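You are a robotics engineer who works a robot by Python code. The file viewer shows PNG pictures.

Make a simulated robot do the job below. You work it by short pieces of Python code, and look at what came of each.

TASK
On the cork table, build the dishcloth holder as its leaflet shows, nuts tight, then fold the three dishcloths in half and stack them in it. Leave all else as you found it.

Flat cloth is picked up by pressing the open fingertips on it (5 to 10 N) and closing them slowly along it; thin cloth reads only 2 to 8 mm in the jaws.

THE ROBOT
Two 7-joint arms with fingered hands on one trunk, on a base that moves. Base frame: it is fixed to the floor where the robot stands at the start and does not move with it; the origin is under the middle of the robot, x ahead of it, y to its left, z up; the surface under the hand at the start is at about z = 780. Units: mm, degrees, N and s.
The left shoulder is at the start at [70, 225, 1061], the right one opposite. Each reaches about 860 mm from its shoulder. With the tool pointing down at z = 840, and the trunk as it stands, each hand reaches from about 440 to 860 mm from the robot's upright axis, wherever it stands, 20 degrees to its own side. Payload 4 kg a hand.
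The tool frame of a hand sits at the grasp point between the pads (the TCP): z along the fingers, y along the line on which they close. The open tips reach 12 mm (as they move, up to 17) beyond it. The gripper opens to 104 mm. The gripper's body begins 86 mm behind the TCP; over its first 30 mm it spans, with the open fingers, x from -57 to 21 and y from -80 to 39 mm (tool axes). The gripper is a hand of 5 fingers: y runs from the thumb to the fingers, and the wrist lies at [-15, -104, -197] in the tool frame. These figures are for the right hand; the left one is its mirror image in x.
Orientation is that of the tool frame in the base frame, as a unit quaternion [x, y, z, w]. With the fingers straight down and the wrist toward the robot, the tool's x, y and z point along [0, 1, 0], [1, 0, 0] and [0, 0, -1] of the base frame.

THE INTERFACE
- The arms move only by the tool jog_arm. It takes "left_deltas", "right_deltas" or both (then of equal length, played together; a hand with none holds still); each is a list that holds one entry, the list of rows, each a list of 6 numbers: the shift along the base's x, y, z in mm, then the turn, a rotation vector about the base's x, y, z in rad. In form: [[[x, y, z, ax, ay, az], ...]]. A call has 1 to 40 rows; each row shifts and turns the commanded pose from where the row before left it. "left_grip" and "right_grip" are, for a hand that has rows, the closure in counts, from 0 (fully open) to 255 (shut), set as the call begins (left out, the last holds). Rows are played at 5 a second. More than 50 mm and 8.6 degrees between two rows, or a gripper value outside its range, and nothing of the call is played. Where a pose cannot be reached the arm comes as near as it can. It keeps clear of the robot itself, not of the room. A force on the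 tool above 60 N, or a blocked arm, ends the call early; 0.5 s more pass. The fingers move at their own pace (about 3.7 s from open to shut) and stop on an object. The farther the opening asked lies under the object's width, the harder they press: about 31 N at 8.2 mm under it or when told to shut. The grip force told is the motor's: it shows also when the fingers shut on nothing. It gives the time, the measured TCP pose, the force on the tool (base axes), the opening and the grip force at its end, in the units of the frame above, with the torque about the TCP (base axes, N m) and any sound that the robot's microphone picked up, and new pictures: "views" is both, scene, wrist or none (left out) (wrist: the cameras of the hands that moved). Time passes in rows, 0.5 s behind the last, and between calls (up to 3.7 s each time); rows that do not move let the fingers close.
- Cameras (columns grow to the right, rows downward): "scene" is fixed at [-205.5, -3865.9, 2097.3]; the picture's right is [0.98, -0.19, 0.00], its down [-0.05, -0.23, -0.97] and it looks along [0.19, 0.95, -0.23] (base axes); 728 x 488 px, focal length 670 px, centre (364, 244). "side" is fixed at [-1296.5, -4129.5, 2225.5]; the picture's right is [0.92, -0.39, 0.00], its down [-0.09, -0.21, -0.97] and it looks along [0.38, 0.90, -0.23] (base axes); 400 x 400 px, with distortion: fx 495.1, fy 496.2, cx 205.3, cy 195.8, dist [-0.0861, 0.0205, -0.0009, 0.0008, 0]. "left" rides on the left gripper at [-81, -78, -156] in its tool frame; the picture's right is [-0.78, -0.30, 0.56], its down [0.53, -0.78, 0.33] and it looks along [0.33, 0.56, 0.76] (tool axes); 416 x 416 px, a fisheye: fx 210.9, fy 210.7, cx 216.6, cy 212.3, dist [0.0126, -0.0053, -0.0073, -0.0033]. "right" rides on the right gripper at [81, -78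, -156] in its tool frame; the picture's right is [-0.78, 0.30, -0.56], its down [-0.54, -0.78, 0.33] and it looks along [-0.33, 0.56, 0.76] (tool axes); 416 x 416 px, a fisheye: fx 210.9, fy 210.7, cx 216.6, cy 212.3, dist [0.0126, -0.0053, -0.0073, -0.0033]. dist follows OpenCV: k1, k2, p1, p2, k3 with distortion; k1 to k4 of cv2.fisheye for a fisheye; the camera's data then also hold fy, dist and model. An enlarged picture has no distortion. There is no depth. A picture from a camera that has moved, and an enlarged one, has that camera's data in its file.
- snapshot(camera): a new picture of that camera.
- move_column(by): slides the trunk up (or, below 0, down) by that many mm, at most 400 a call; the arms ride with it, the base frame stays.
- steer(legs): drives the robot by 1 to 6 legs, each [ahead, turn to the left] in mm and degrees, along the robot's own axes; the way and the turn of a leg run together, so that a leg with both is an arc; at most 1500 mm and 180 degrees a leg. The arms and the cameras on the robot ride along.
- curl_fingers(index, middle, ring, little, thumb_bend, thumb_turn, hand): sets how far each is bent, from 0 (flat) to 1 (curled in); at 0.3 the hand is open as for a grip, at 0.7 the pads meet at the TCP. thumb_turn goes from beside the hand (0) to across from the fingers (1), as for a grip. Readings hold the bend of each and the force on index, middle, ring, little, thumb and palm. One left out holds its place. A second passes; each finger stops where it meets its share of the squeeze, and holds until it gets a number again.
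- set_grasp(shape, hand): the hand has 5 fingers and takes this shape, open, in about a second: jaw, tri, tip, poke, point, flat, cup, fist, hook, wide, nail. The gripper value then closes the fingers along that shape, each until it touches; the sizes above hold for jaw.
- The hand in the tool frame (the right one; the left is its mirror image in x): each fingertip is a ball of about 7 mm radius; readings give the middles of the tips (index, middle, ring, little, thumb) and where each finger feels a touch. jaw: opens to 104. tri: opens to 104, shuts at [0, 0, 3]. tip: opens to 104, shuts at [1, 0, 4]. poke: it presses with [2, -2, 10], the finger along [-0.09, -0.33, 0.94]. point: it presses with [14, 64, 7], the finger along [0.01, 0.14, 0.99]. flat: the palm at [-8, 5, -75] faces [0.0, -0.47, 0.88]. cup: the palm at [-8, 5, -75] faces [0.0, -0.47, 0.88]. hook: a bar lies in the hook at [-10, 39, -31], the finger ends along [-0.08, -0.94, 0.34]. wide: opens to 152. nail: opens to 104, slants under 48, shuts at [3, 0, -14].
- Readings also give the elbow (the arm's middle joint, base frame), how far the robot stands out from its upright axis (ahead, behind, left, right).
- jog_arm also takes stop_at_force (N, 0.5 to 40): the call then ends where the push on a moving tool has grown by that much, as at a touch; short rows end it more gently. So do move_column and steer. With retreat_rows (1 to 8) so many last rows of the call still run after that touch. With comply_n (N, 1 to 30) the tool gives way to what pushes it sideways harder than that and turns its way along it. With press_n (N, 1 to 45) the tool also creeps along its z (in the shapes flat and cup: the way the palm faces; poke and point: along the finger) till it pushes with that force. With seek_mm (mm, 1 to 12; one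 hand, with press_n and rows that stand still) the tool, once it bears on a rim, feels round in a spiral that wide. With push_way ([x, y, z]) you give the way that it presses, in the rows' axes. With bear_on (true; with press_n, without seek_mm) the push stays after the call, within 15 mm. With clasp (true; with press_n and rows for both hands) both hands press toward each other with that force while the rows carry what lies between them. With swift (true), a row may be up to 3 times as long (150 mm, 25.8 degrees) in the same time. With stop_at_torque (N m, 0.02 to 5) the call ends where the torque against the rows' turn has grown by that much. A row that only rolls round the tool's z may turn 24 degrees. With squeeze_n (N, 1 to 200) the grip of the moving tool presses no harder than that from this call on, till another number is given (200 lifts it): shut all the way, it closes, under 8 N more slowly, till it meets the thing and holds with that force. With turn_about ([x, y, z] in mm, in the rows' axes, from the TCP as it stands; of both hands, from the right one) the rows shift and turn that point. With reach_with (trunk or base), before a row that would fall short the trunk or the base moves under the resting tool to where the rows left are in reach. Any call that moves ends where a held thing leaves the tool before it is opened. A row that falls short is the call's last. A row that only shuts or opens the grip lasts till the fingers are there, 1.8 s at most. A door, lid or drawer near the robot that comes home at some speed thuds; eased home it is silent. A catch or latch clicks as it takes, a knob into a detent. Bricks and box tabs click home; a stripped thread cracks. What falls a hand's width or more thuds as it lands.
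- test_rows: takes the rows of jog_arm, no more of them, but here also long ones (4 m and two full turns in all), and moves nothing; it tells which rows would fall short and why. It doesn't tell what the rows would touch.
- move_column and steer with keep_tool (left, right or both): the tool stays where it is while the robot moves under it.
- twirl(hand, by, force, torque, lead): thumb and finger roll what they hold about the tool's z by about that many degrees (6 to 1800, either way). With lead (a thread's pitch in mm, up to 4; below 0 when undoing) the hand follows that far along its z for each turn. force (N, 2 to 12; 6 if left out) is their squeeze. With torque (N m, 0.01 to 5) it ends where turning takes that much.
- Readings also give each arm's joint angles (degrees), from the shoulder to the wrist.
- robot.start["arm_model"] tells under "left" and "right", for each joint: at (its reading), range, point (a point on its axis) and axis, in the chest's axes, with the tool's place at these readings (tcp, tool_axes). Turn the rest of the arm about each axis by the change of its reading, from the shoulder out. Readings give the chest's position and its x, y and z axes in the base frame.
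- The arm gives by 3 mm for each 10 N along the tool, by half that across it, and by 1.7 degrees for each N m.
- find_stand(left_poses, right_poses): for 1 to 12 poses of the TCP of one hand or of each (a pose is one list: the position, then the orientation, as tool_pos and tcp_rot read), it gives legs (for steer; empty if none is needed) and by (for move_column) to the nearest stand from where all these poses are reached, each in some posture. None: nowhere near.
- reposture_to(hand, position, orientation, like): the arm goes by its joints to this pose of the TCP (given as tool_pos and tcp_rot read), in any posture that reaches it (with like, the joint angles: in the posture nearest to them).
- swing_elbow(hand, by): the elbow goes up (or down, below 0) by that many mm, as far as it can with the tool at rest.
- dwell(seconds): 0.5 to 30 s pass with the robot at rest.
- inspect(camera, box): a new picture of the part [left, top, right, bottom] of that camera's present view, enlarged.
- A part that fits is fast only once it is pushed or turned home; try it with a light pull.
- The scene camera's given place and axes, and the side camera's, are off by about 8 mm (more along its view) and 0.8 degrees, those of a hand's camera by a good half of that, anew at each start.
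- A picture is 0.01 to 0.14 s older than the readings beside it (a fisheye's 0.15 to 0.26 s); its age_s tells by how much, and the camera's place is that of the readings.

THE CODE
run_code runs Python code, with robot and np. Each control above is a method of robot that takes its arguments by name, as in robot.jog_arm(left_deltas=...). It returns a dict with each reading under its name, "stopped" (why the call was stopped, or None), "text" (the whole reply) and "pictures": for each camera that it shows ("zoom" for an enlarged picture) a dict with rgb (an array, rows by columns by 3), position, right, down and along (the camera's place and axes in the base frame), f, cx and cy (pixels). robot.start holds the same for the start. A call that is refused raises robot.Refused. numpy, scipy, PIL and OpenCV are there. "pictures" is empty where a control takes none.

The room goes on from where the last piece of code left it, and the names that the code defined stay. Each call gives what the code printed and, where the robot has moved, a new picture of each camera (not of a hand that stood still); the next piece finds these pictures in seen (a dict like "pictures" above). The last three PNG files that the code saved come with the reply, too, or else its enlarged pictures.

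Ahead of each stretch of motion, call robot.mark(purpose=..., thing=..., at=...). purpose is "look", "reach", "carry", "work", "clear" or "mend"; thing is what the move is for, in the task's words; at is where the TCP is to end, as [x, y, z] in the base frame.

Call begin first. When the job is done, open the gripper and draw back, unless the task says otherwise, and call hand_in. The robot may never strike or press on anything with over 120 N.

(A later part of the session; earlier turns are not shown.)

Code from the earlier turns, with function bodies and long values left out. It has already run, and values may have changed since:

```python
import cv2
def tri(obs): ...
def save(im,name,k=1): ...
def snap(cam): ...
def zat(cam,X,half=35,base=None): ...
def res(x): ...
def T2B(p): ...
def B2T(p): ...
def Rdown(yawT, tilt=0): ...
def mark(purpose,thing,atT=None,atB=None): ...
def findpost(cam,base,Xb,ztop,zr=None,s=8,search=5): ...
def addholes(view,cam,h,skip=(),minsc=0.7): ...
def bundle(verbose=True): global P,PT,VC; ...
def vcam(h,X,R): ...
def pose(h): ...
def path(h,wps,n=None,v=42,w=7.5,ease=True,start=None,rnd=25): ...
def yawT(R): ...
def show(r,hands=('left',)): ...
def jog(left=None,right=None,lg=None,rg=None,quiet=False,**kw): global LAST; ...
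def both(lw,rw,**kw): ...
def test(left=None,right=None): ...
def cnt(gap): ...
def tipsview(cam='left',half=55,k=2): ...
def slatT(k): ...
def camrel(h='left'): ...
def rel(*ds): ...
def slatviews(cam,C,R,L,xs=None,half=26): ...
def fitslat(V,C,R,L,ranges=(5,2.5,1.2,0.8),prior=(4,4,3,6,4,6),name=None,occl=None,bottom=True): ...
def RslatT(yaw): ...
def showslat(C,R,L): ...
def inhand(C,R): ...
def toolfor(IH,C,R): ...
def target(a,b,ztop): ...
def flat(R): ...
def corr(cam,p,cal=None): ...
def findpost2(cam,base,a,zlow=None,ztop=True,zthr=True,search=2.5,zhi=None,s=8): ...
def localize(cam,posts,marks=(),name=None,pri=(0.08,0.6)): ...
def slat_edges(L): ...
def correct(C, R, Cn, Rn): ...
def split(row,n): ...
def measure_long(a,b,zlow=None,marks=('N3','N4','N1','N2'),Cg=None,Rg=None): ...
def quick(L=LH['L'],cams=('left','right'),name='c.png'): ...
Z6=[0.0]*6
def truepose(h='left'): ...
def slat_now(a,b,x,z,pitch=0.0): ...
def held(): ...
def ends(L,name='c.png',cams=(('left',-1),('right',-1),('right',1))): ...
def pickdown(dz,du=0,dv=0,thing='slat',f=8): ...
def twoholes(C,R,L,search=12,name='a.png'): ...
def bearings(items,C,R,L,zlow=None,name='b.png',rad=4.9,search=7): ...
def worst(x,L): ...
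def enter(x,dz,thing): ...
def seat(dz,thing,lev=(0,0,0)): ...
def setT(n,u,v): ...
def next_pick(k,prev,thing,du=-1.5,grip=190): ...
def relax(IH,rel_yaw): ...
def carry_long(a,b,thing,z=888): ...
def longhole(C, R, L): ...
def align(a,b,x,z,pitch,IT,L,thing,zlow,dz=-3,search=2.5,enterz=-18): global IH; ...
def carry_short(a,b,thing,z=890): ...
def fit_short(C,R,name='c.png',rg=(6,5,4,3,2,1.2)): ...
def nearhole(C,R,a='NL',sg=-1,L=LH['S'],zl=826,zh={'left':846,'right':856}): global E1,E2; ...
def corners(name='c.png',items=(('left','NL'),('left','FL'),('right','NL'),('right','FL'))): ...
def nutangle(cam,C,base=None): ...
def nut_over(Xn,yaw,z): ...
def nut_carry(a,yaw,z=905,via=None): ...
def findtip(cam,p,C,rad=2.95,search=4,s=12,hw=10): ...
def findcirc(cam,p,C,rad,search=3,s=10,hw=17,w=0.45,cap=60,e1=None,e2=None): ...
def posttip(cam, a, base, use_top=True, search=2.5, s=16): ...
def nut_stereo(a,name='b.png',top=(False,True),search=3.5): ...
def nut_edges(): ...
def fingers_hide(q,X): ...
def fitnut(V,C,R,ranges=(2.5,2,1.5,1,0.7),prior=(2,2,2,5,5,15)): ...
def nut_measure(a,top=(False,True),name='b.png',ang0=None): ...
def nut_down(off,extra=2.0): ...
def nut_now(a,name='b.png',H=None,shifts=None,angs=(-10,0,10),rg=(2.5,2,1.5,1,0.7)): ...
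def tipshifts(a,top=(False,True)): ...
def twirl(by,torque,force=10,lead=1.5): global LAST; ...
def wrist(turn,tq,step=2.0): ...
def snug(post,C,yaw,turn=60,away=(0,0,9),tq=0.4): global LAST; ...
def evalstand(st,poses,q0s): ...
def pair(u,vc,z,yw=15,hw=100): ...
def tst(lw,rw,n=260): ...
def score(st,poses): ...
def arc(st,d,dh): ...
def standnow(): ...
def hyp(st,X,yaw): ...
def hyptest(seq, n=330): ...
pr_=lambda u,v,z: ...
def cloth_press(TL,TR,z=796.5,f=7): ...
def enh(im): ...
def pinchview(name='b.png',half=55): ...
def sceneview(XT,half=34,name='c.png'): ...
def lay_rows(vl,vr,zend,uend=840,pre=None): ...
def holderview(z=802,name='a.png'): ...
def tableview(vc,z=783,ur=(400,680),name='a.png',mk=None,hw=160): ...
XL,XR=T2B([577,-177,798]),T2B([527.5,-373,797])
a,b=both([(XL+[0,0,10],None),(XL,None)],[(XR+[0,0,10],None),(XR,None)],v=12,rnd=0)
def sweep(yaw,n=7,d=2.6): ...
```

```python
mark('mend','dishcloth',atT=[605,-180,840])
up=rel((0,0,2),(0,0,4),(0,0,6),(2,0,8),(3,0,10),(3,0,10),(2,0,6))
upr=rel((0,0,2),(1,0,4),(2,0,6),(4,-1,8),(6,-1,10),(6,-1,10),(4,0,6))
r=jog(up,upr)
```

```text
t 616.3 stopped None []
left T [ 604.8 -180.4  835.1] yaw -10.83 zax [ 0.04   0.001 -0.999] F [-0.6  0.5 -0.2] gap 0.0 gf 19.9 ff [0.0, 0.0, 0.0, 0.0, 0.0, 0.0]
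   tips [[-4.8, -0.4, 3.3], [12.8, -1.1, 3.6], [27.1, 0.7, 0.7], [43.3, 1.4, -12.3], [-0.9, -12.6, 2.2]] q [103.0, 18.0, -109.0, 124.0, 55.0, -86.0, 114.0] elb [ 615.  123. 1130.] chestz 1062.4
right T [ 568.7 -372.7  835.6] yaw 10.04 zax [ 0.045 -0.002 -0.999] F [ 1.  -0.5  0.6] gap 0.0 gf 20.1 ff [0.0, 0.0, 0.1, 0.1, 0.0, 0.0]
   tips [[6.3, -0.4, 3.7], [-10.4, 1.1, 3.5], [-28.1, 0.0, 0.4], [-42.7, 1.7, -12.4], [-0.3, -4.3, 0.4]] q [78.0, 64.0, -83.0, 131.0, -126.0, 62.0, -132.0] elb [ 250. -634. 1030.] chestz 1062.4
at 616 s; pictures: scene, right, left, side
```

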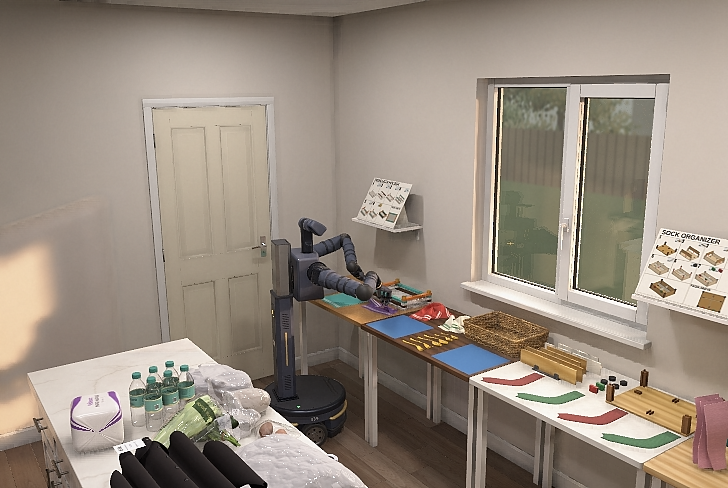

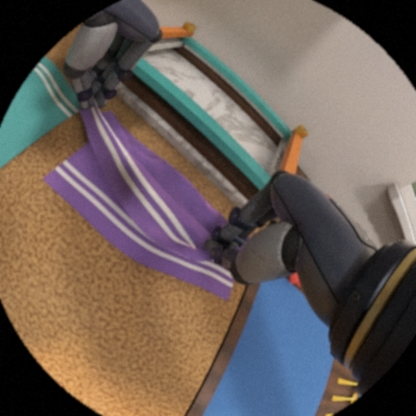

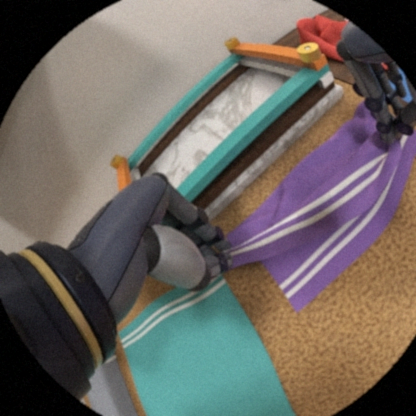

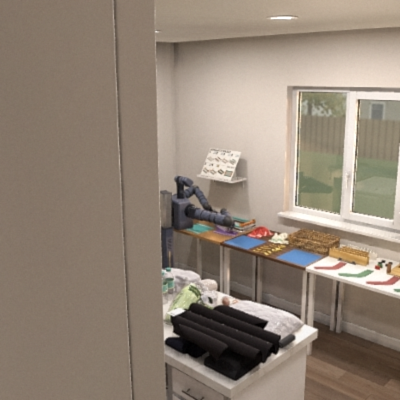

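```python
pinchview(); sceneview([580,-300,815],24)
```

```text
at 616 s; pictures: b.png, c.png
```

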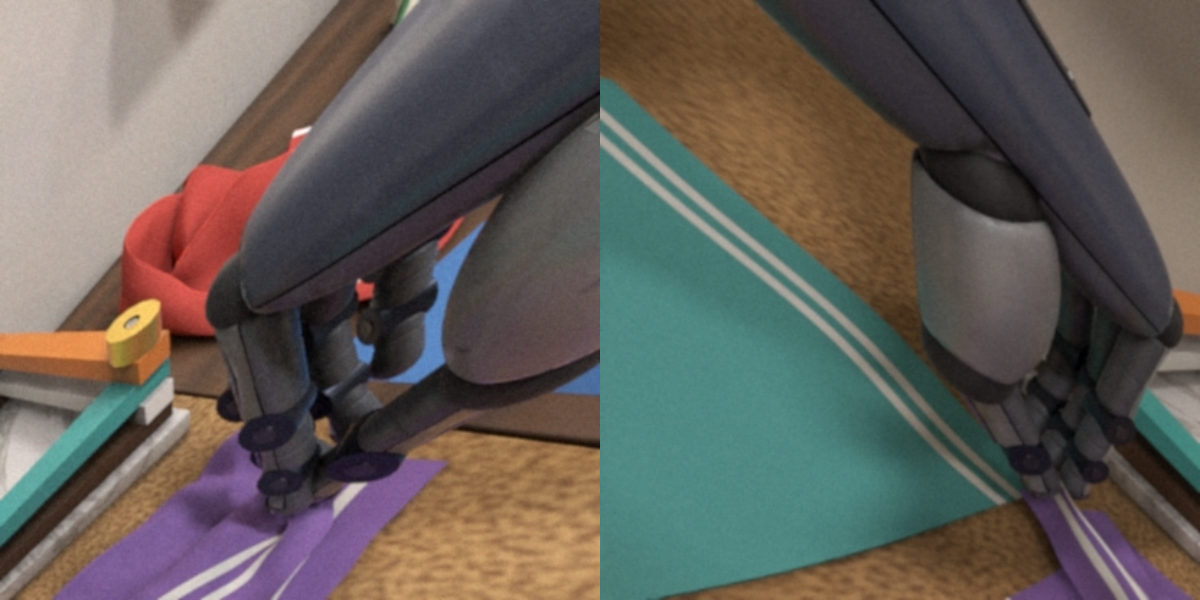

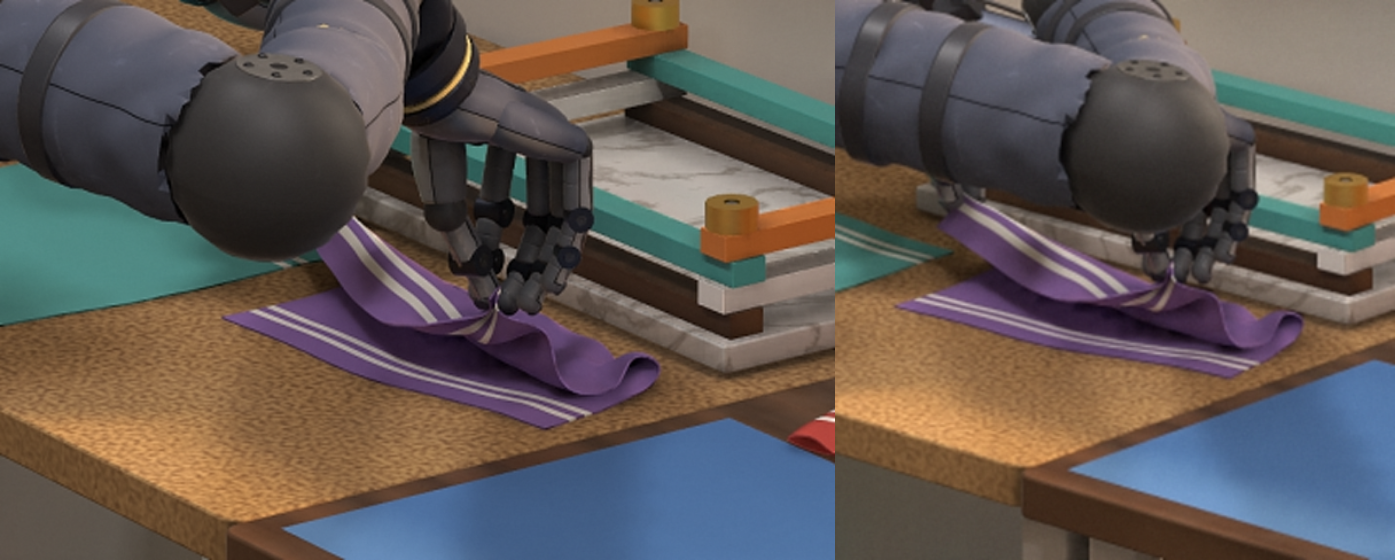

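```python
a,b=both([(T2B([606,-178,900]),None),(T2B([600,-165,980]),Rdown(-10)),(T2B([615,-148,1040]),None)],[(T2B([595,-380,900]),None),(T2B([600,-368,980]),Rdown(10)),(T2B([615,-350,1040]),None)],v=17)
t=test(a,b)
if t['text'].startswith('every'):
    mark('mend','dishcloth',atT=[615,-148,1040]); r=jog(a,b)
```

```text
every row is in reach
left fingertips at the last pose, as now bent (base frame): [[625.0, 99.0, 1037.0], [619.0, 115.0, 1037.0], [618.0, 131.0, 1039.0], [615.0, 146.0, 1052.0], [611.0, 100.0, 1038.0]]
right fingertips at the last pose, as now bent (base frame): [[699.0, -76.0, 1037.0], [709.0, -90.0, 1036.0], [718.0, -106.0, 1039.0], [728.0, -117.0, 1051.0], [699.0, -84.0, 1039.0]]
t 619.8 stopped None []
left T [ 615.1 -147.5 1039.6] yaw -10.34 zax [-0.004  0.003 -1.   ] F [ 0.6  0.5 -0.4] gap 0.0 gf 20.1 ff [0.1, 0.1, 0.1, 0.1, 0.1, 0.1]
   tips [[-4.8, -0.4, 3.3], [12.8, -1.1, 3.6], [27.1, 0.7, 0.7], [43.3, 1.4, -12.3], [-0.9, -12.6, 2.2]] q [121.0, 29.0, -89.0, 117.0, 85.0, -93.0, 92.0] elb [ 574.  190. 1220.] chestz 1063.9
right T [ 615.  -350.  1038.9] yaw 10.03 zax [ 0.001 -0.002 -1.   ] F [0.4 0.4 0.7] gap 0.0 gf 20.3 ff [0.0, 0.1, 0.0, 0.0, 0.1, 0.1]
   tips [[6.3, -0.4, 3.7], [-10.4, 1.1, 3.5], [-28.1, 0.0, 0.4], [-42.7, 1.7, -12.4], [-0.3, -4.3, 0.4]] q [101.0, 49.0, -71.0, 113.0, -96.0, 84.0, -140.0] elb [ 329. -601. 1116.] chestz 1063.9
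at 620 s; pictures: scene, right, left, side
```

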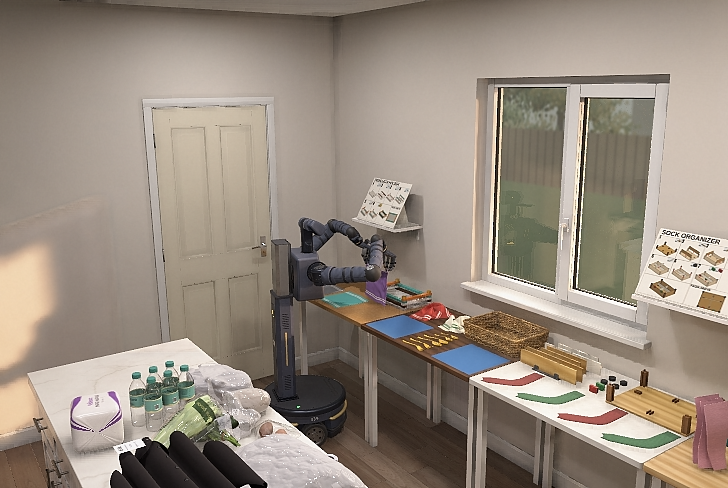

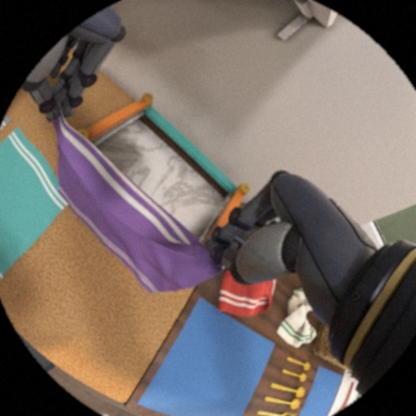

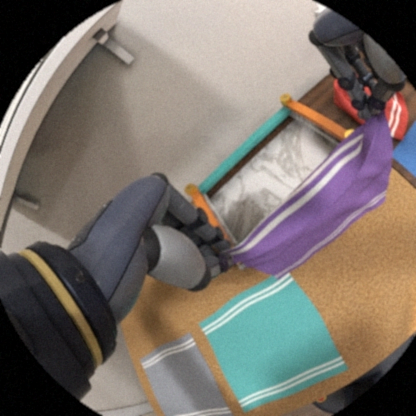

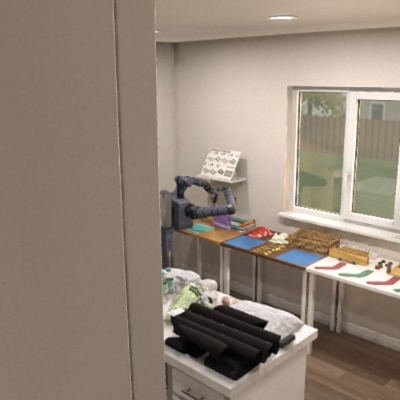

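```python
sceneview([640,-250,900],36)
save(np.hstack([cv2.resize(snap(c)['rgb'],(760,760),interpolation=cv2.INTER_CUBIC) for c in ('left','right')]),'b.png')
```

```text
at 622 s; pictures: c.png, b.png
```

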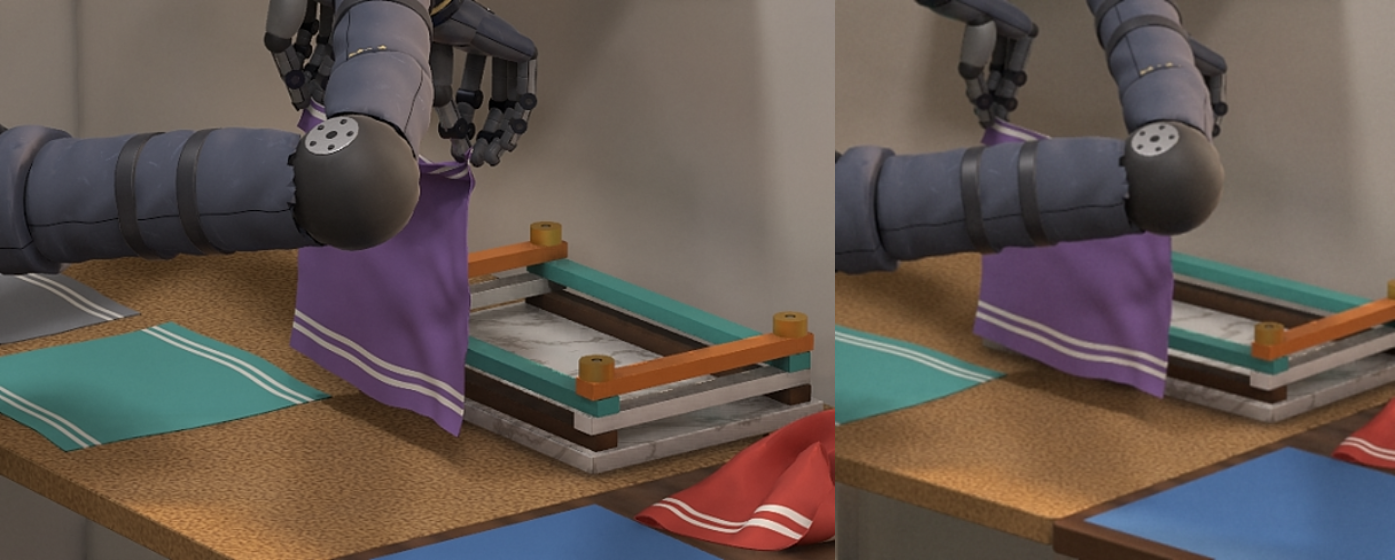

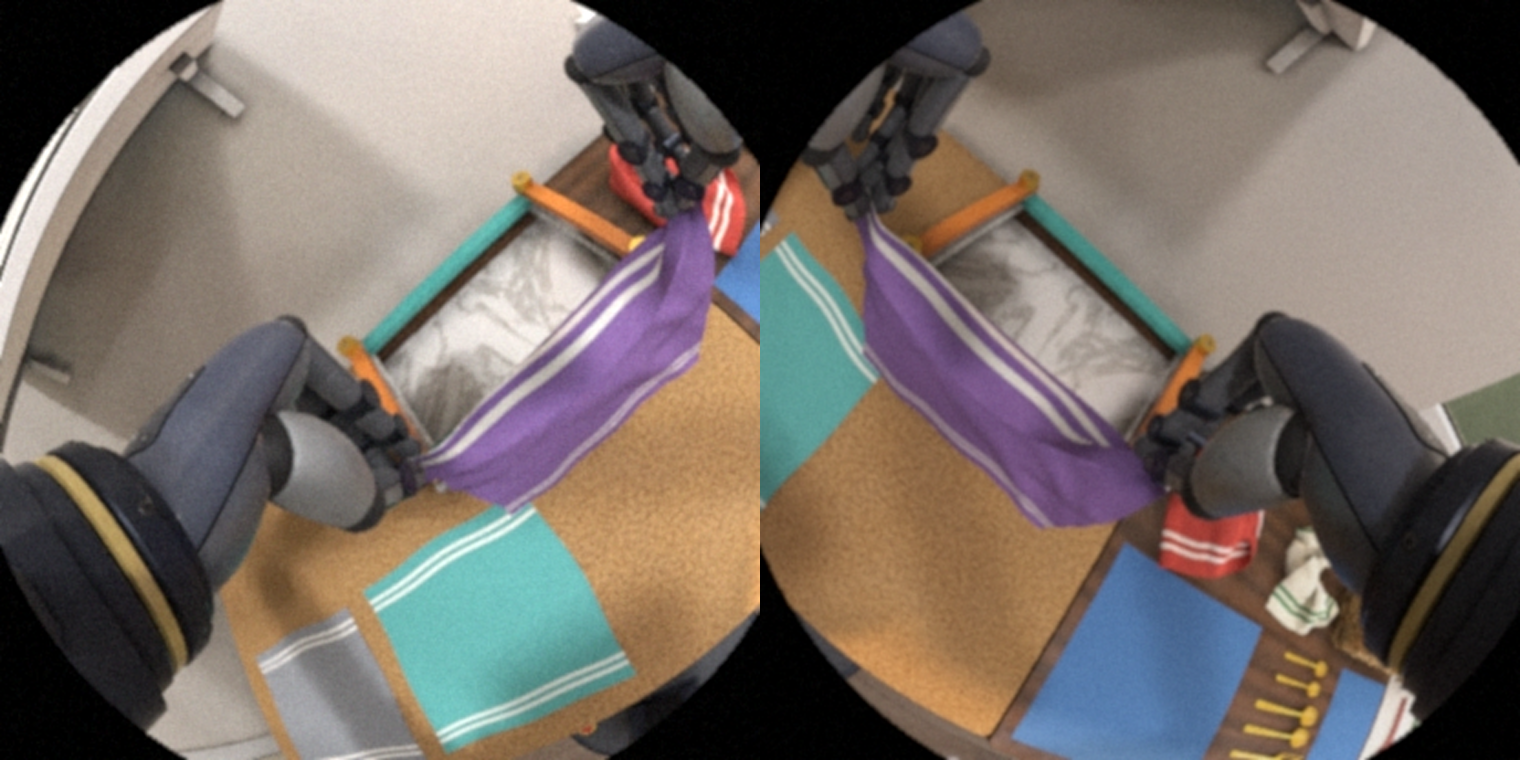

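```python
ps=snap('scene'); zs=zat('scene',T2B([640,-250,900]),36,corr('scene',ps)); qs=corr('scene',zs); k=488/560
pl=snap('left'); pr=snap('right'); ql,qr=corr('left',pl),corr('right',pr); m=416/760
for nm,s_,l_,r_ in (('BL',(290,346),(510,513),(105,357)),('BR',(458,436),(697,362),(280,527))):
    X,e=tri([(qs,np.array(s_)*k),(ql,np.array(l_)*m),(qr,np.array(r_)*m)]); print(nm,B2T(X).round(),e)
pinchview(half=70)
```

```text
BL [ 600. -131.  824.] [array([2. , 0.4]), array([1. , 0.3]), array([-0.8, -1.1])]
BR [ 589. -372.  814.] [array([-0.3,  0.1]), array([-0.6, -0.8]), array([-0.5,  0.7])]
at 622 s; pictures: b.png
```

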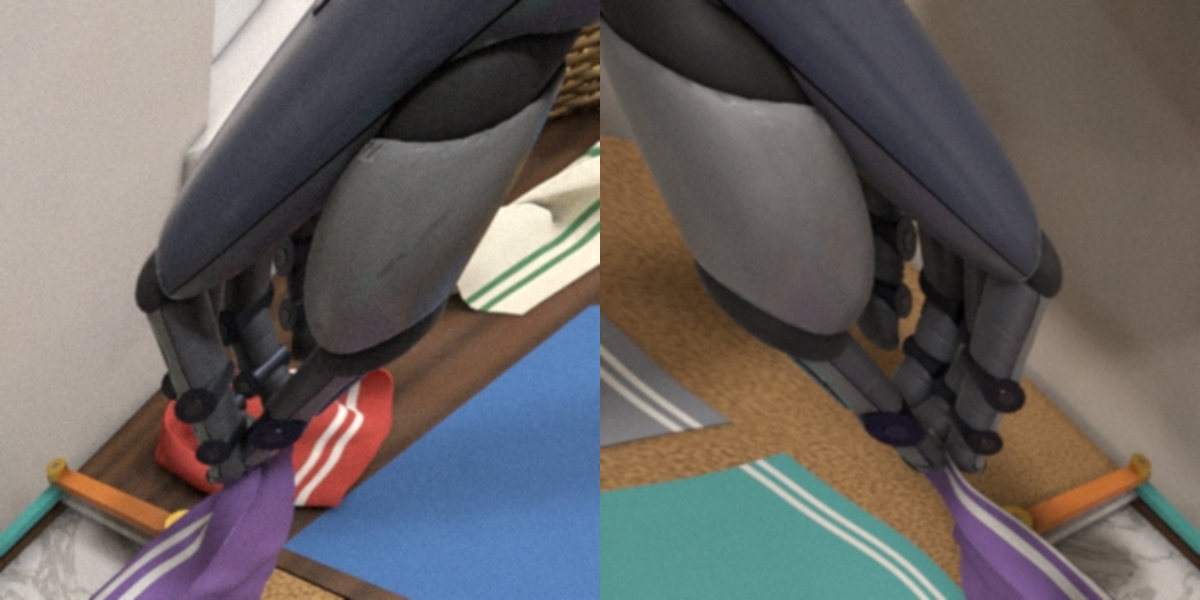

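```python
L=[(680,1062),(744,1060),(748,1018),(775,985),(820,940),(858,897)]
Rr=[(686,1068),(754,1068),(758,1027),(783,994),(825,949),(860,906)]
a,b=both([(T2B([u,-147,z]),None) for u,z in L],[(T2B([u,-348,z]),None) for u,z in Rr],v=15,rnd=14)
t=test(a,b); print(len(a))
if t['text'].startswith('every'):
    mark('carry','dishcloth',atT=[858,-147,897]); r=jog(a,b)
```

```text
every row is in reach
left fingertips at the last pose, as now bent (base frame): [[848.0, 195.0, 895.0], [843.0, 211.0, 895.0], [841.0, 226.0, 897.0], [839.0, 242.0, 910.0], [835.0, 196.0, 896.0]]
right fingertips at the last pose, as now bent (base frame): [[924.0, 21.0, 904.0], [934.0, 7.0, 903.0], [943.0, -8.0, 906.0], [953.0, -20.0, 918.0], [924.0, 13.0, 906.0]]
25
t 627.0 stopped None []
left T [ 858.  -147.   897.5] yaw -10.34 zax [-0.004  0.003 -1.   ] F [-0.4  0.9 -0.4] gap 0.0 gf 19.9 ff [0.0, 0.0, 0.0, 0.0, 0.0, 0.0]
   tips [[-4.8, -0.4, 3.3], [12.8, -1.1, 3.6], [27.1, 0.7, 0.7], [43.3, 1.4, -12.3], [-0.9, -12.6, 2.2]] q [100.0, 25.0, -101.0, 78.0, 68.0, -67.0, 64.0] elb [ 615.  161. 1113.] chestz 1062.3
right T [ 859.7 -348.2  906.1] yaw 10.03 zax [ 0.001 -0.002 -1.   ] F [1.1 0.1 0.7] gap 0.0 gf 19.9 ff [0.1, 0.1, 0.0, 0.0, 0.0, 0.0]
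   tips [[6.3, -0.4, 3.7], [-10.5, 2.0, 3.7], [-28.1, 0.0, 0.4], [-42.7, 1.7, -12.4], [-1.2, -3.9, 1.0]] q [90.0, 17.0, -80.0, 53.0, -104.0, 62.0, -168.0] elb [ 465. -471. 1063.] chestz 1062.3
at 627 s; pictures: scene, right, left, side
```

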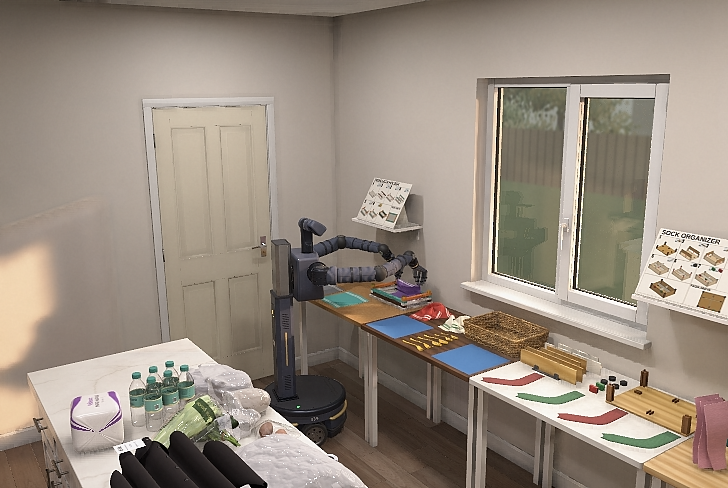

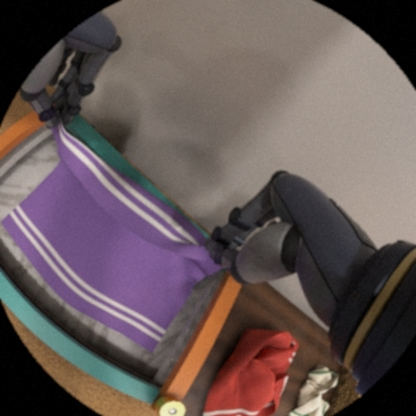

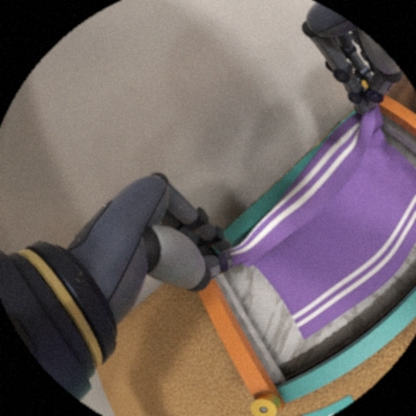

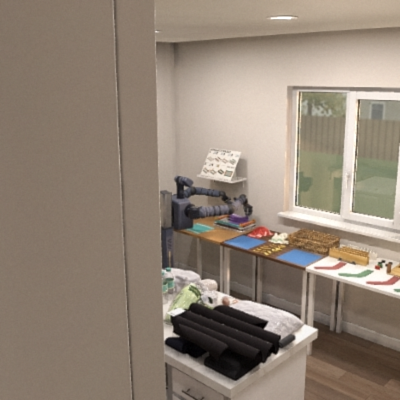

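```python
holderview(799); sceneview([796,-247,850],30)
```

```text
at 627 s; pictures: a.png, c.png
```

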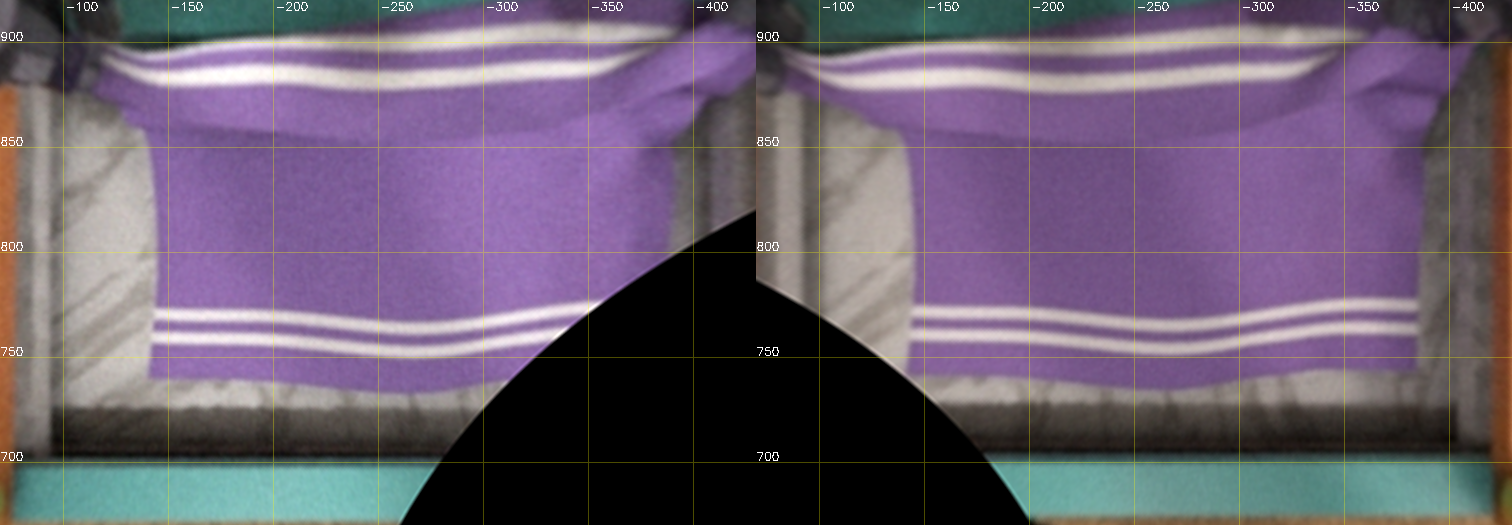

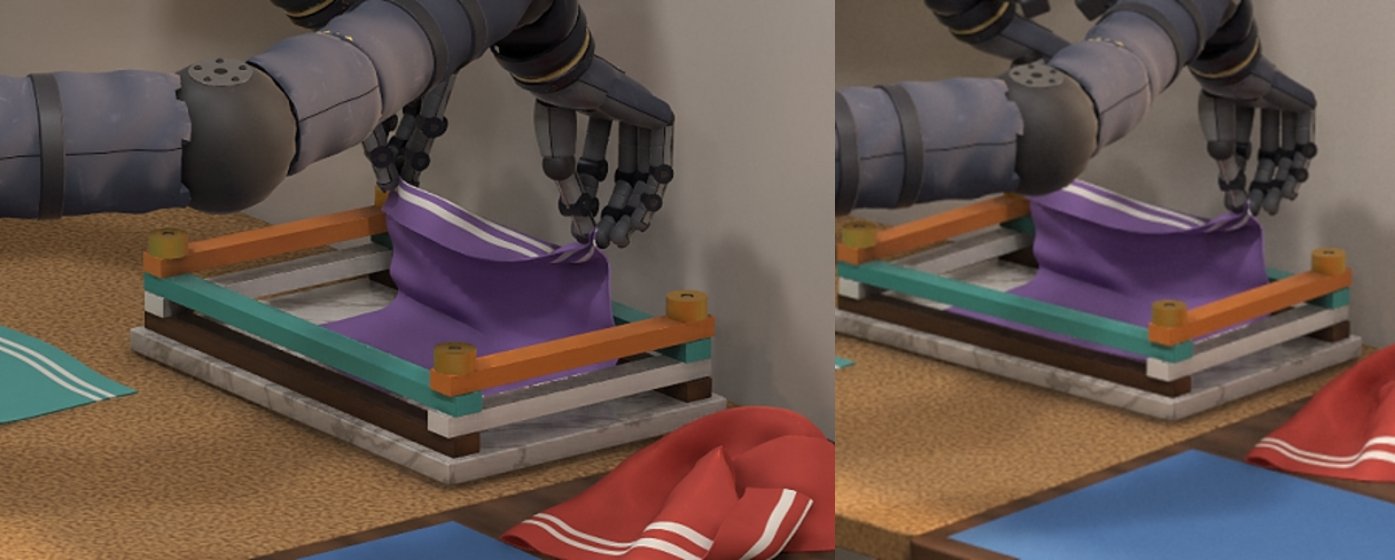

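```python
L=[(825,-150,886),(795,-152,860),(781,-153,832)]
Rr=[(825,-350,892),(792,-351,863),(776,-351,834)]
a,b=both([(T2B(p),None) for p in L],[(T2B(p),None) for p in Rr],v=13,rnd=14)
t=test(a,b); print(len(a))
if t['text'].startswith('every'):
    mark('work','dishcloth',atT=[781,-153,832]); r=jog(a,b)
```

```text
every row is in reach
left fingertips at the last pose, as now bent (base frame): [[780.0, 159.0, 829.0], [774.0, 175.0, 829.0], [773.0, 190.0, 831.0], [770.0, 206.0, 844.0], [766.0, 160.0, 830.0]]
right fingertips at the last pose, as now bent (base frame): [[848.0, -14.0, 831.0], [859.0, -27.0, 830.0], [867.0, -43.0, 834.0], [877.0, -55.0, 846.0], [849.0, -23.0, 833.0]]
11
t 629.6 stopped None []
left T [ 780.8 -153.3  831.9] yaw -10.34 zax [-0.001  0.002 -1.   ] F [-0.6  1.   1.1] gap 0.0 gf 20.0 ff [0.0, 0.0, 0.0, 0.1, 0.0, 0.0]
   tips [[-4.8, -0.4, 3.3], [12.8, -1.1, 3.6], [27.1, 0.7, 0.7], [43.3, 1.4, -12.3], [-0.9, -12.6, 2.2]] q [97.0, 28.0, -105.0, 96.0, 58.0, -69.0, 82.0] elb [ 615.  177. 1095.] chestz 1062.4
right T [ 776.  -351.4  833.8] yaw 10.03 zax [-0.006  0.001 -1.   ] F [0.8 0.2 0.1] gap 0.0 gf 20.1 ff [0.0, 0.1, 0.1, 0.0, 0.1, 0.0]
   tips [[6.3, -0.4, 3.7], [-10.5, 2.0, 3.7], [-28.1, 0.0, 0.4], [-42.7, 1.7, -12.4], [-1.2, -3.9, 1.0]] q [82.0, 32.0, -84.0, 82.0, -113.0, 58.0, -151.0] elb [ 409. -543. 1027.] chestz 1062.4
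at 630 s; pictures: scene, right, left, side
```

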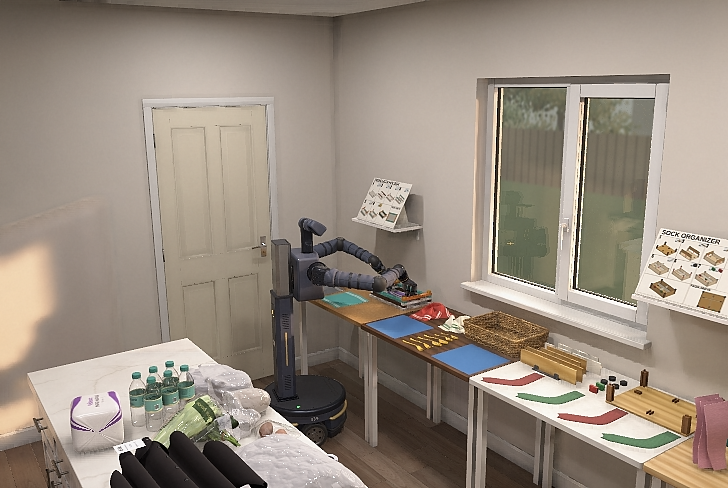

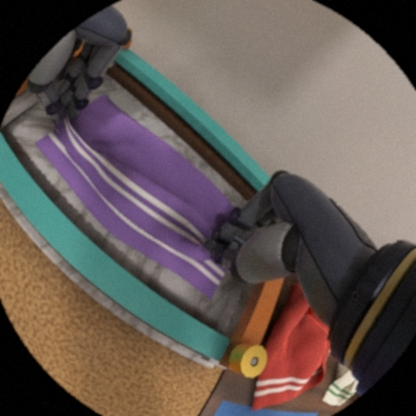

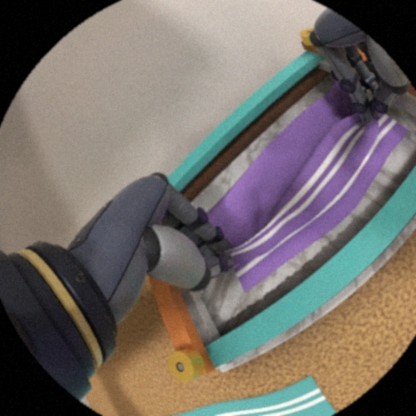

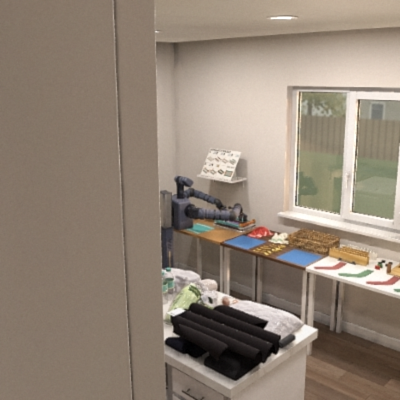

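```python
holderview(803); sceneview([796,-247,830],26)
```

```text
at 630 s; pictures: a.png, c.png
```

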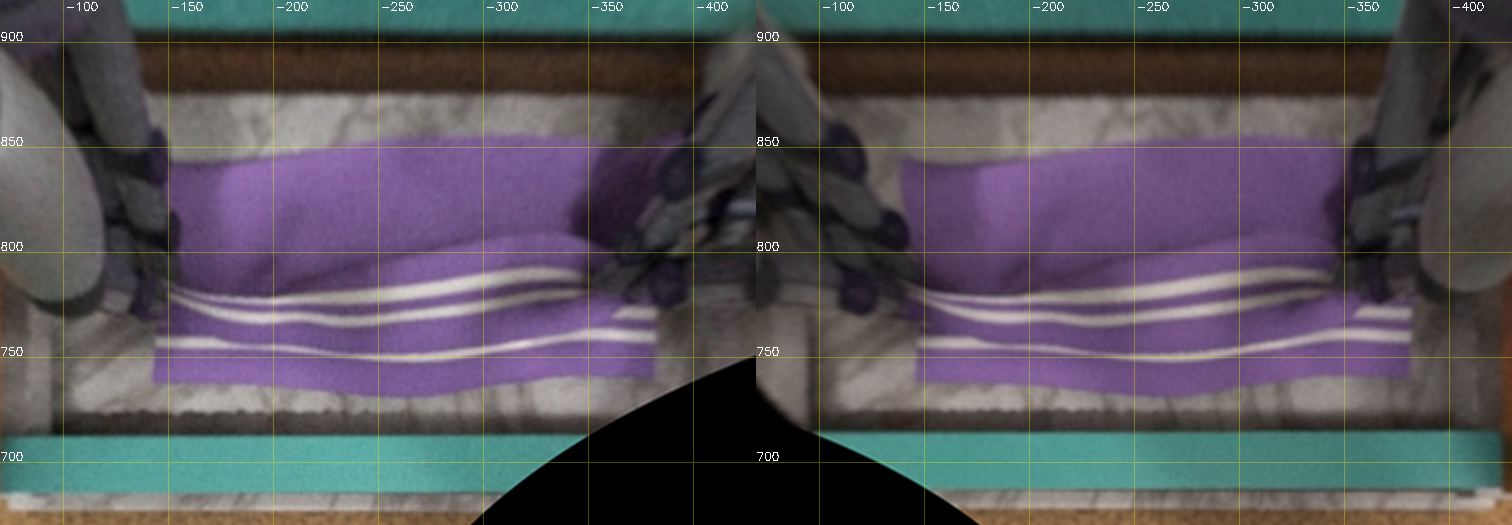

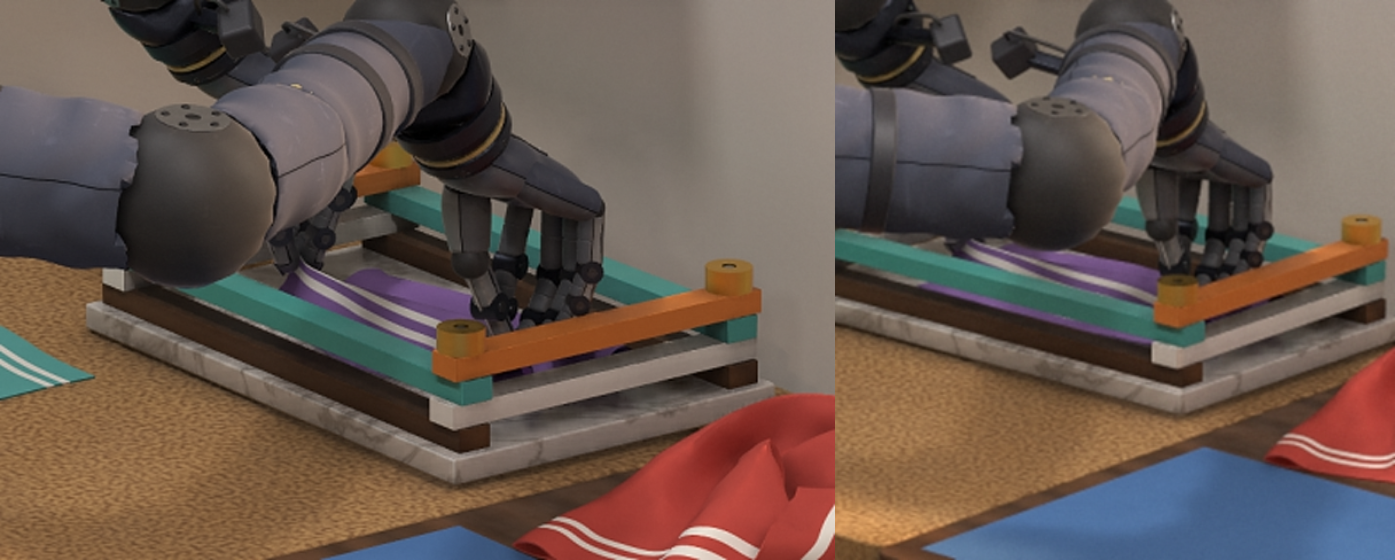

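```python
mark('work','dishcloth',atT=[766,-155,821])
r=jog(rel((-4,-1,-1),(-5,-1,-3),(-4,0,-4),(-2,0,-3)),rel((-3,0,-1),(-4,0,-3),(-3,0,-5),(-1,0,-3)))
if r['stopped'] is None:
    mark('clear','dishcloth',atT=[766,-155,880])
    up=rel((0,0,0),(0,0,1),(0,0,2),(0,0,3),(0,0,5),(0,0,9),(0,0,14),(0,0,16),(0,0,12))
    r=jog(up,up,lg=cnt(34),rg=cnt(34),squeeze_n=200)
```

```text
t 630.9 stopped None []
left T [ 765.8 -155.1  821.2] yaw -10.34 zax [-0.001  0.002 -1.   ] F [0.5 0.2 0.8] gap 0.0 gf 19.9 ff [0.0, 0.0, 0.1, 0.0, 0.1, 0.0]
   tips [[-4.8, -0.4, 3.3], [12.8, -1.1, 3.6], [27.1, 0.7, 0.7], [43.3, 1.4, -12.3], [-0.9, -12.6, 2.2]] q [96.0, 28.0, -106.0, 98.0, 56.0, -70.0, 85.0] elb [ 615.  175. 1089.] chestz 1062.4
right T [ 765.5 -351.   823. ] yaw 10.13 zax [-0.003 -0.002 -1.   ] F [1.8 2.1 1.1] gap 0.0 gf 14.6 ff [0.0, 0.1, 0.0, 1.8, 0.0, 0.0]
   tips [[7.3, 1.8, 3.5], [-10.4, 1.1, 4.5], [-28.1, 0.0, 0.4], [-41.6, 1.1, -12.2], [0.2, -3.7, 1.1]] q [81.0, 34.0, -84.0, 85.0, -115.0, 58.0, -149.0] elb [ 403. -549. 1022.] chestz 1062.4
t 634.0 stopped None []
left T [ 765.8 -155.3  882.8] yaw -10.34 zax [-0.004  0.003 -1.   ] F [-0.5 -0.1 -1.2] gap 33.0 gf 0.2 ff [0.1, 0.1, 0.1, 0.0, 0.0, 0.0]
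   tips [[-5.5, 23.9, 3.8], [11.3, 23.9, 3.8], [27.2, 24.2, -0.1], [41.9, 26.0, -11.9], [-0.7, -24.4, 3.1]] q [102.0, 29.0, -102.0, 99.0, 62.0, -74.0, 81.0] elb [ 611.  181. 1120.] chestz 1063.5
right T [ 765.  -350.9  884.6] yaw 10.03 zax [-0.004  0.002 -1.   ] F [ 1.  -0.5  0.2] gap 34.2 gf 0.1 ff [0.0, 0.1, 0.0, 0.1, 0.0, 0.1]
   tips [[5.7, 23.7, 3.8], [-11.0, 23.9, 3.9], [-27.7, 24.2, 0.8], [-43.2, 27.0, -11.1], [-0.2, -25.2, 3.5]] q [87.0, 34.0, -82.0, 86.0, -110.0, 63.0, -150.0] elb [ 405. -550. 1050.] chestz 1063.5
at 634 s; pictures: scene, right, left, side
```

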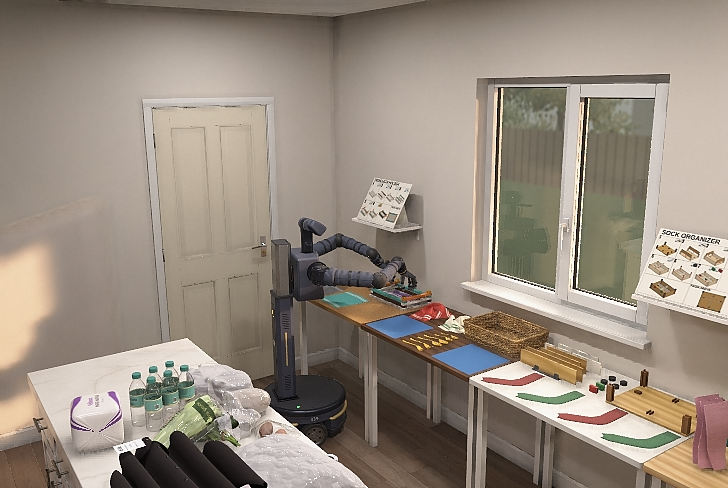

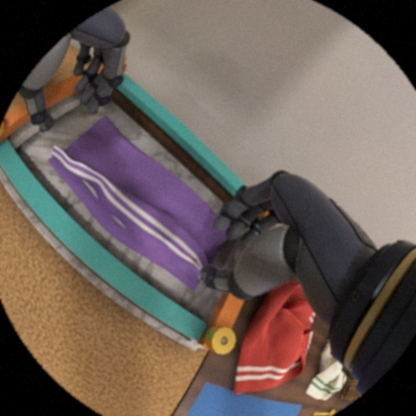

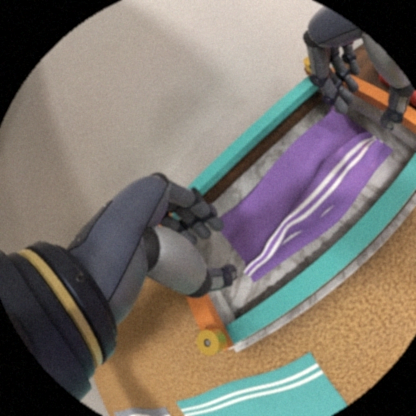

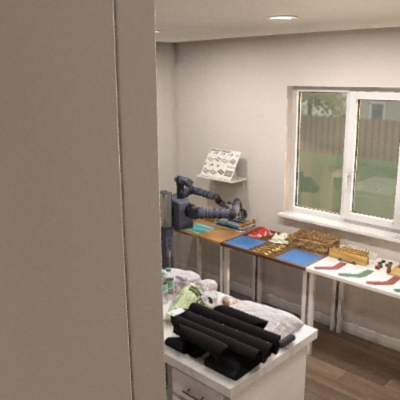

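```python
holderview(803); sceneview([796,-247,830],26)
```

```text
at 634 s; pictures: a.png, c.png
```

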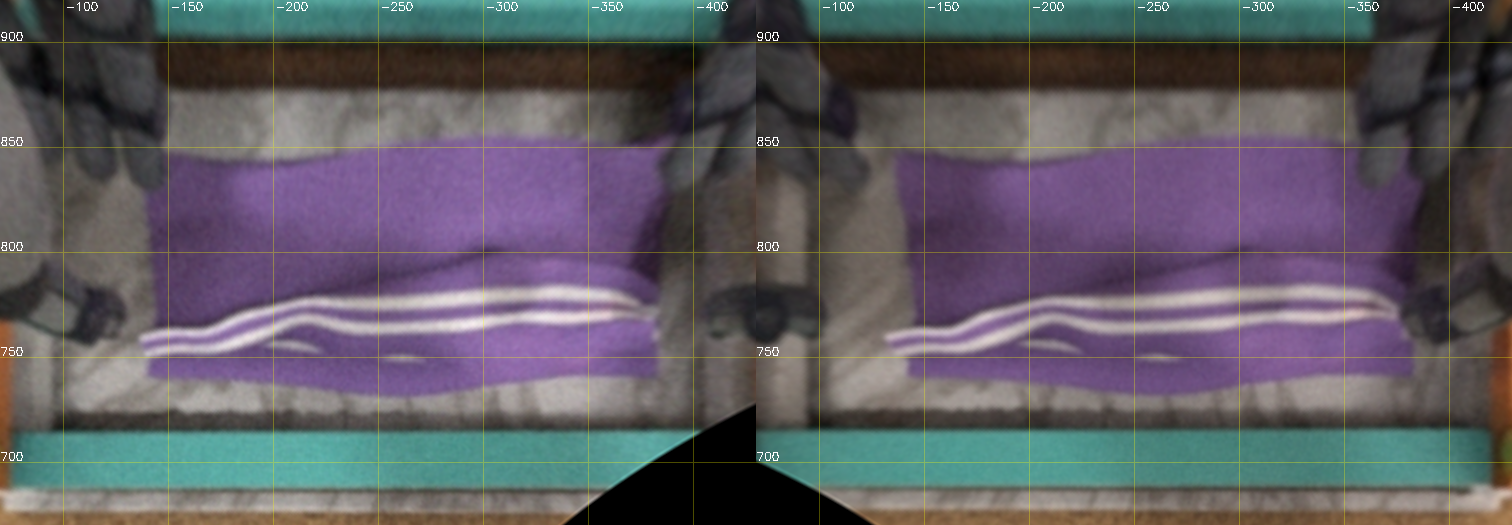

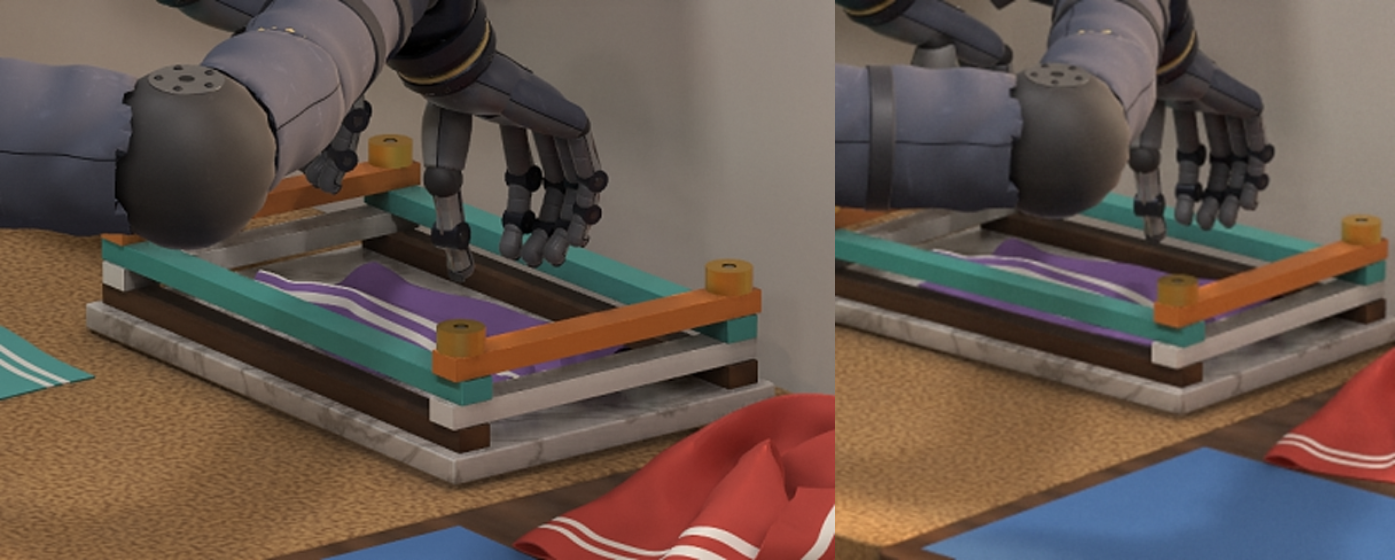

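```python
ims=[zat('left',T2B([770,-160,808]),45)['rgb'],zat('left',T2B([770,-360,808]),32)['rgb'],zat('right',T2B([770,-160,808]),32)['rgb'],zat('right',T2B([770,-360,808]),45)['rgb']]
ims=[cv2.resize(i,(560,560)) for i in ims]; save(np.vstack([np.hstack(ims[:2]),np.hstack(ims[2:])]),'a.png')
ps=snap('scene'); z=zat('scene',T2B([790,-290,810]),17,corr('scene',ps)); save(z['rgb'],'b.png',2)
```

```text
at 634 s; pictures: a.png, b.png
```

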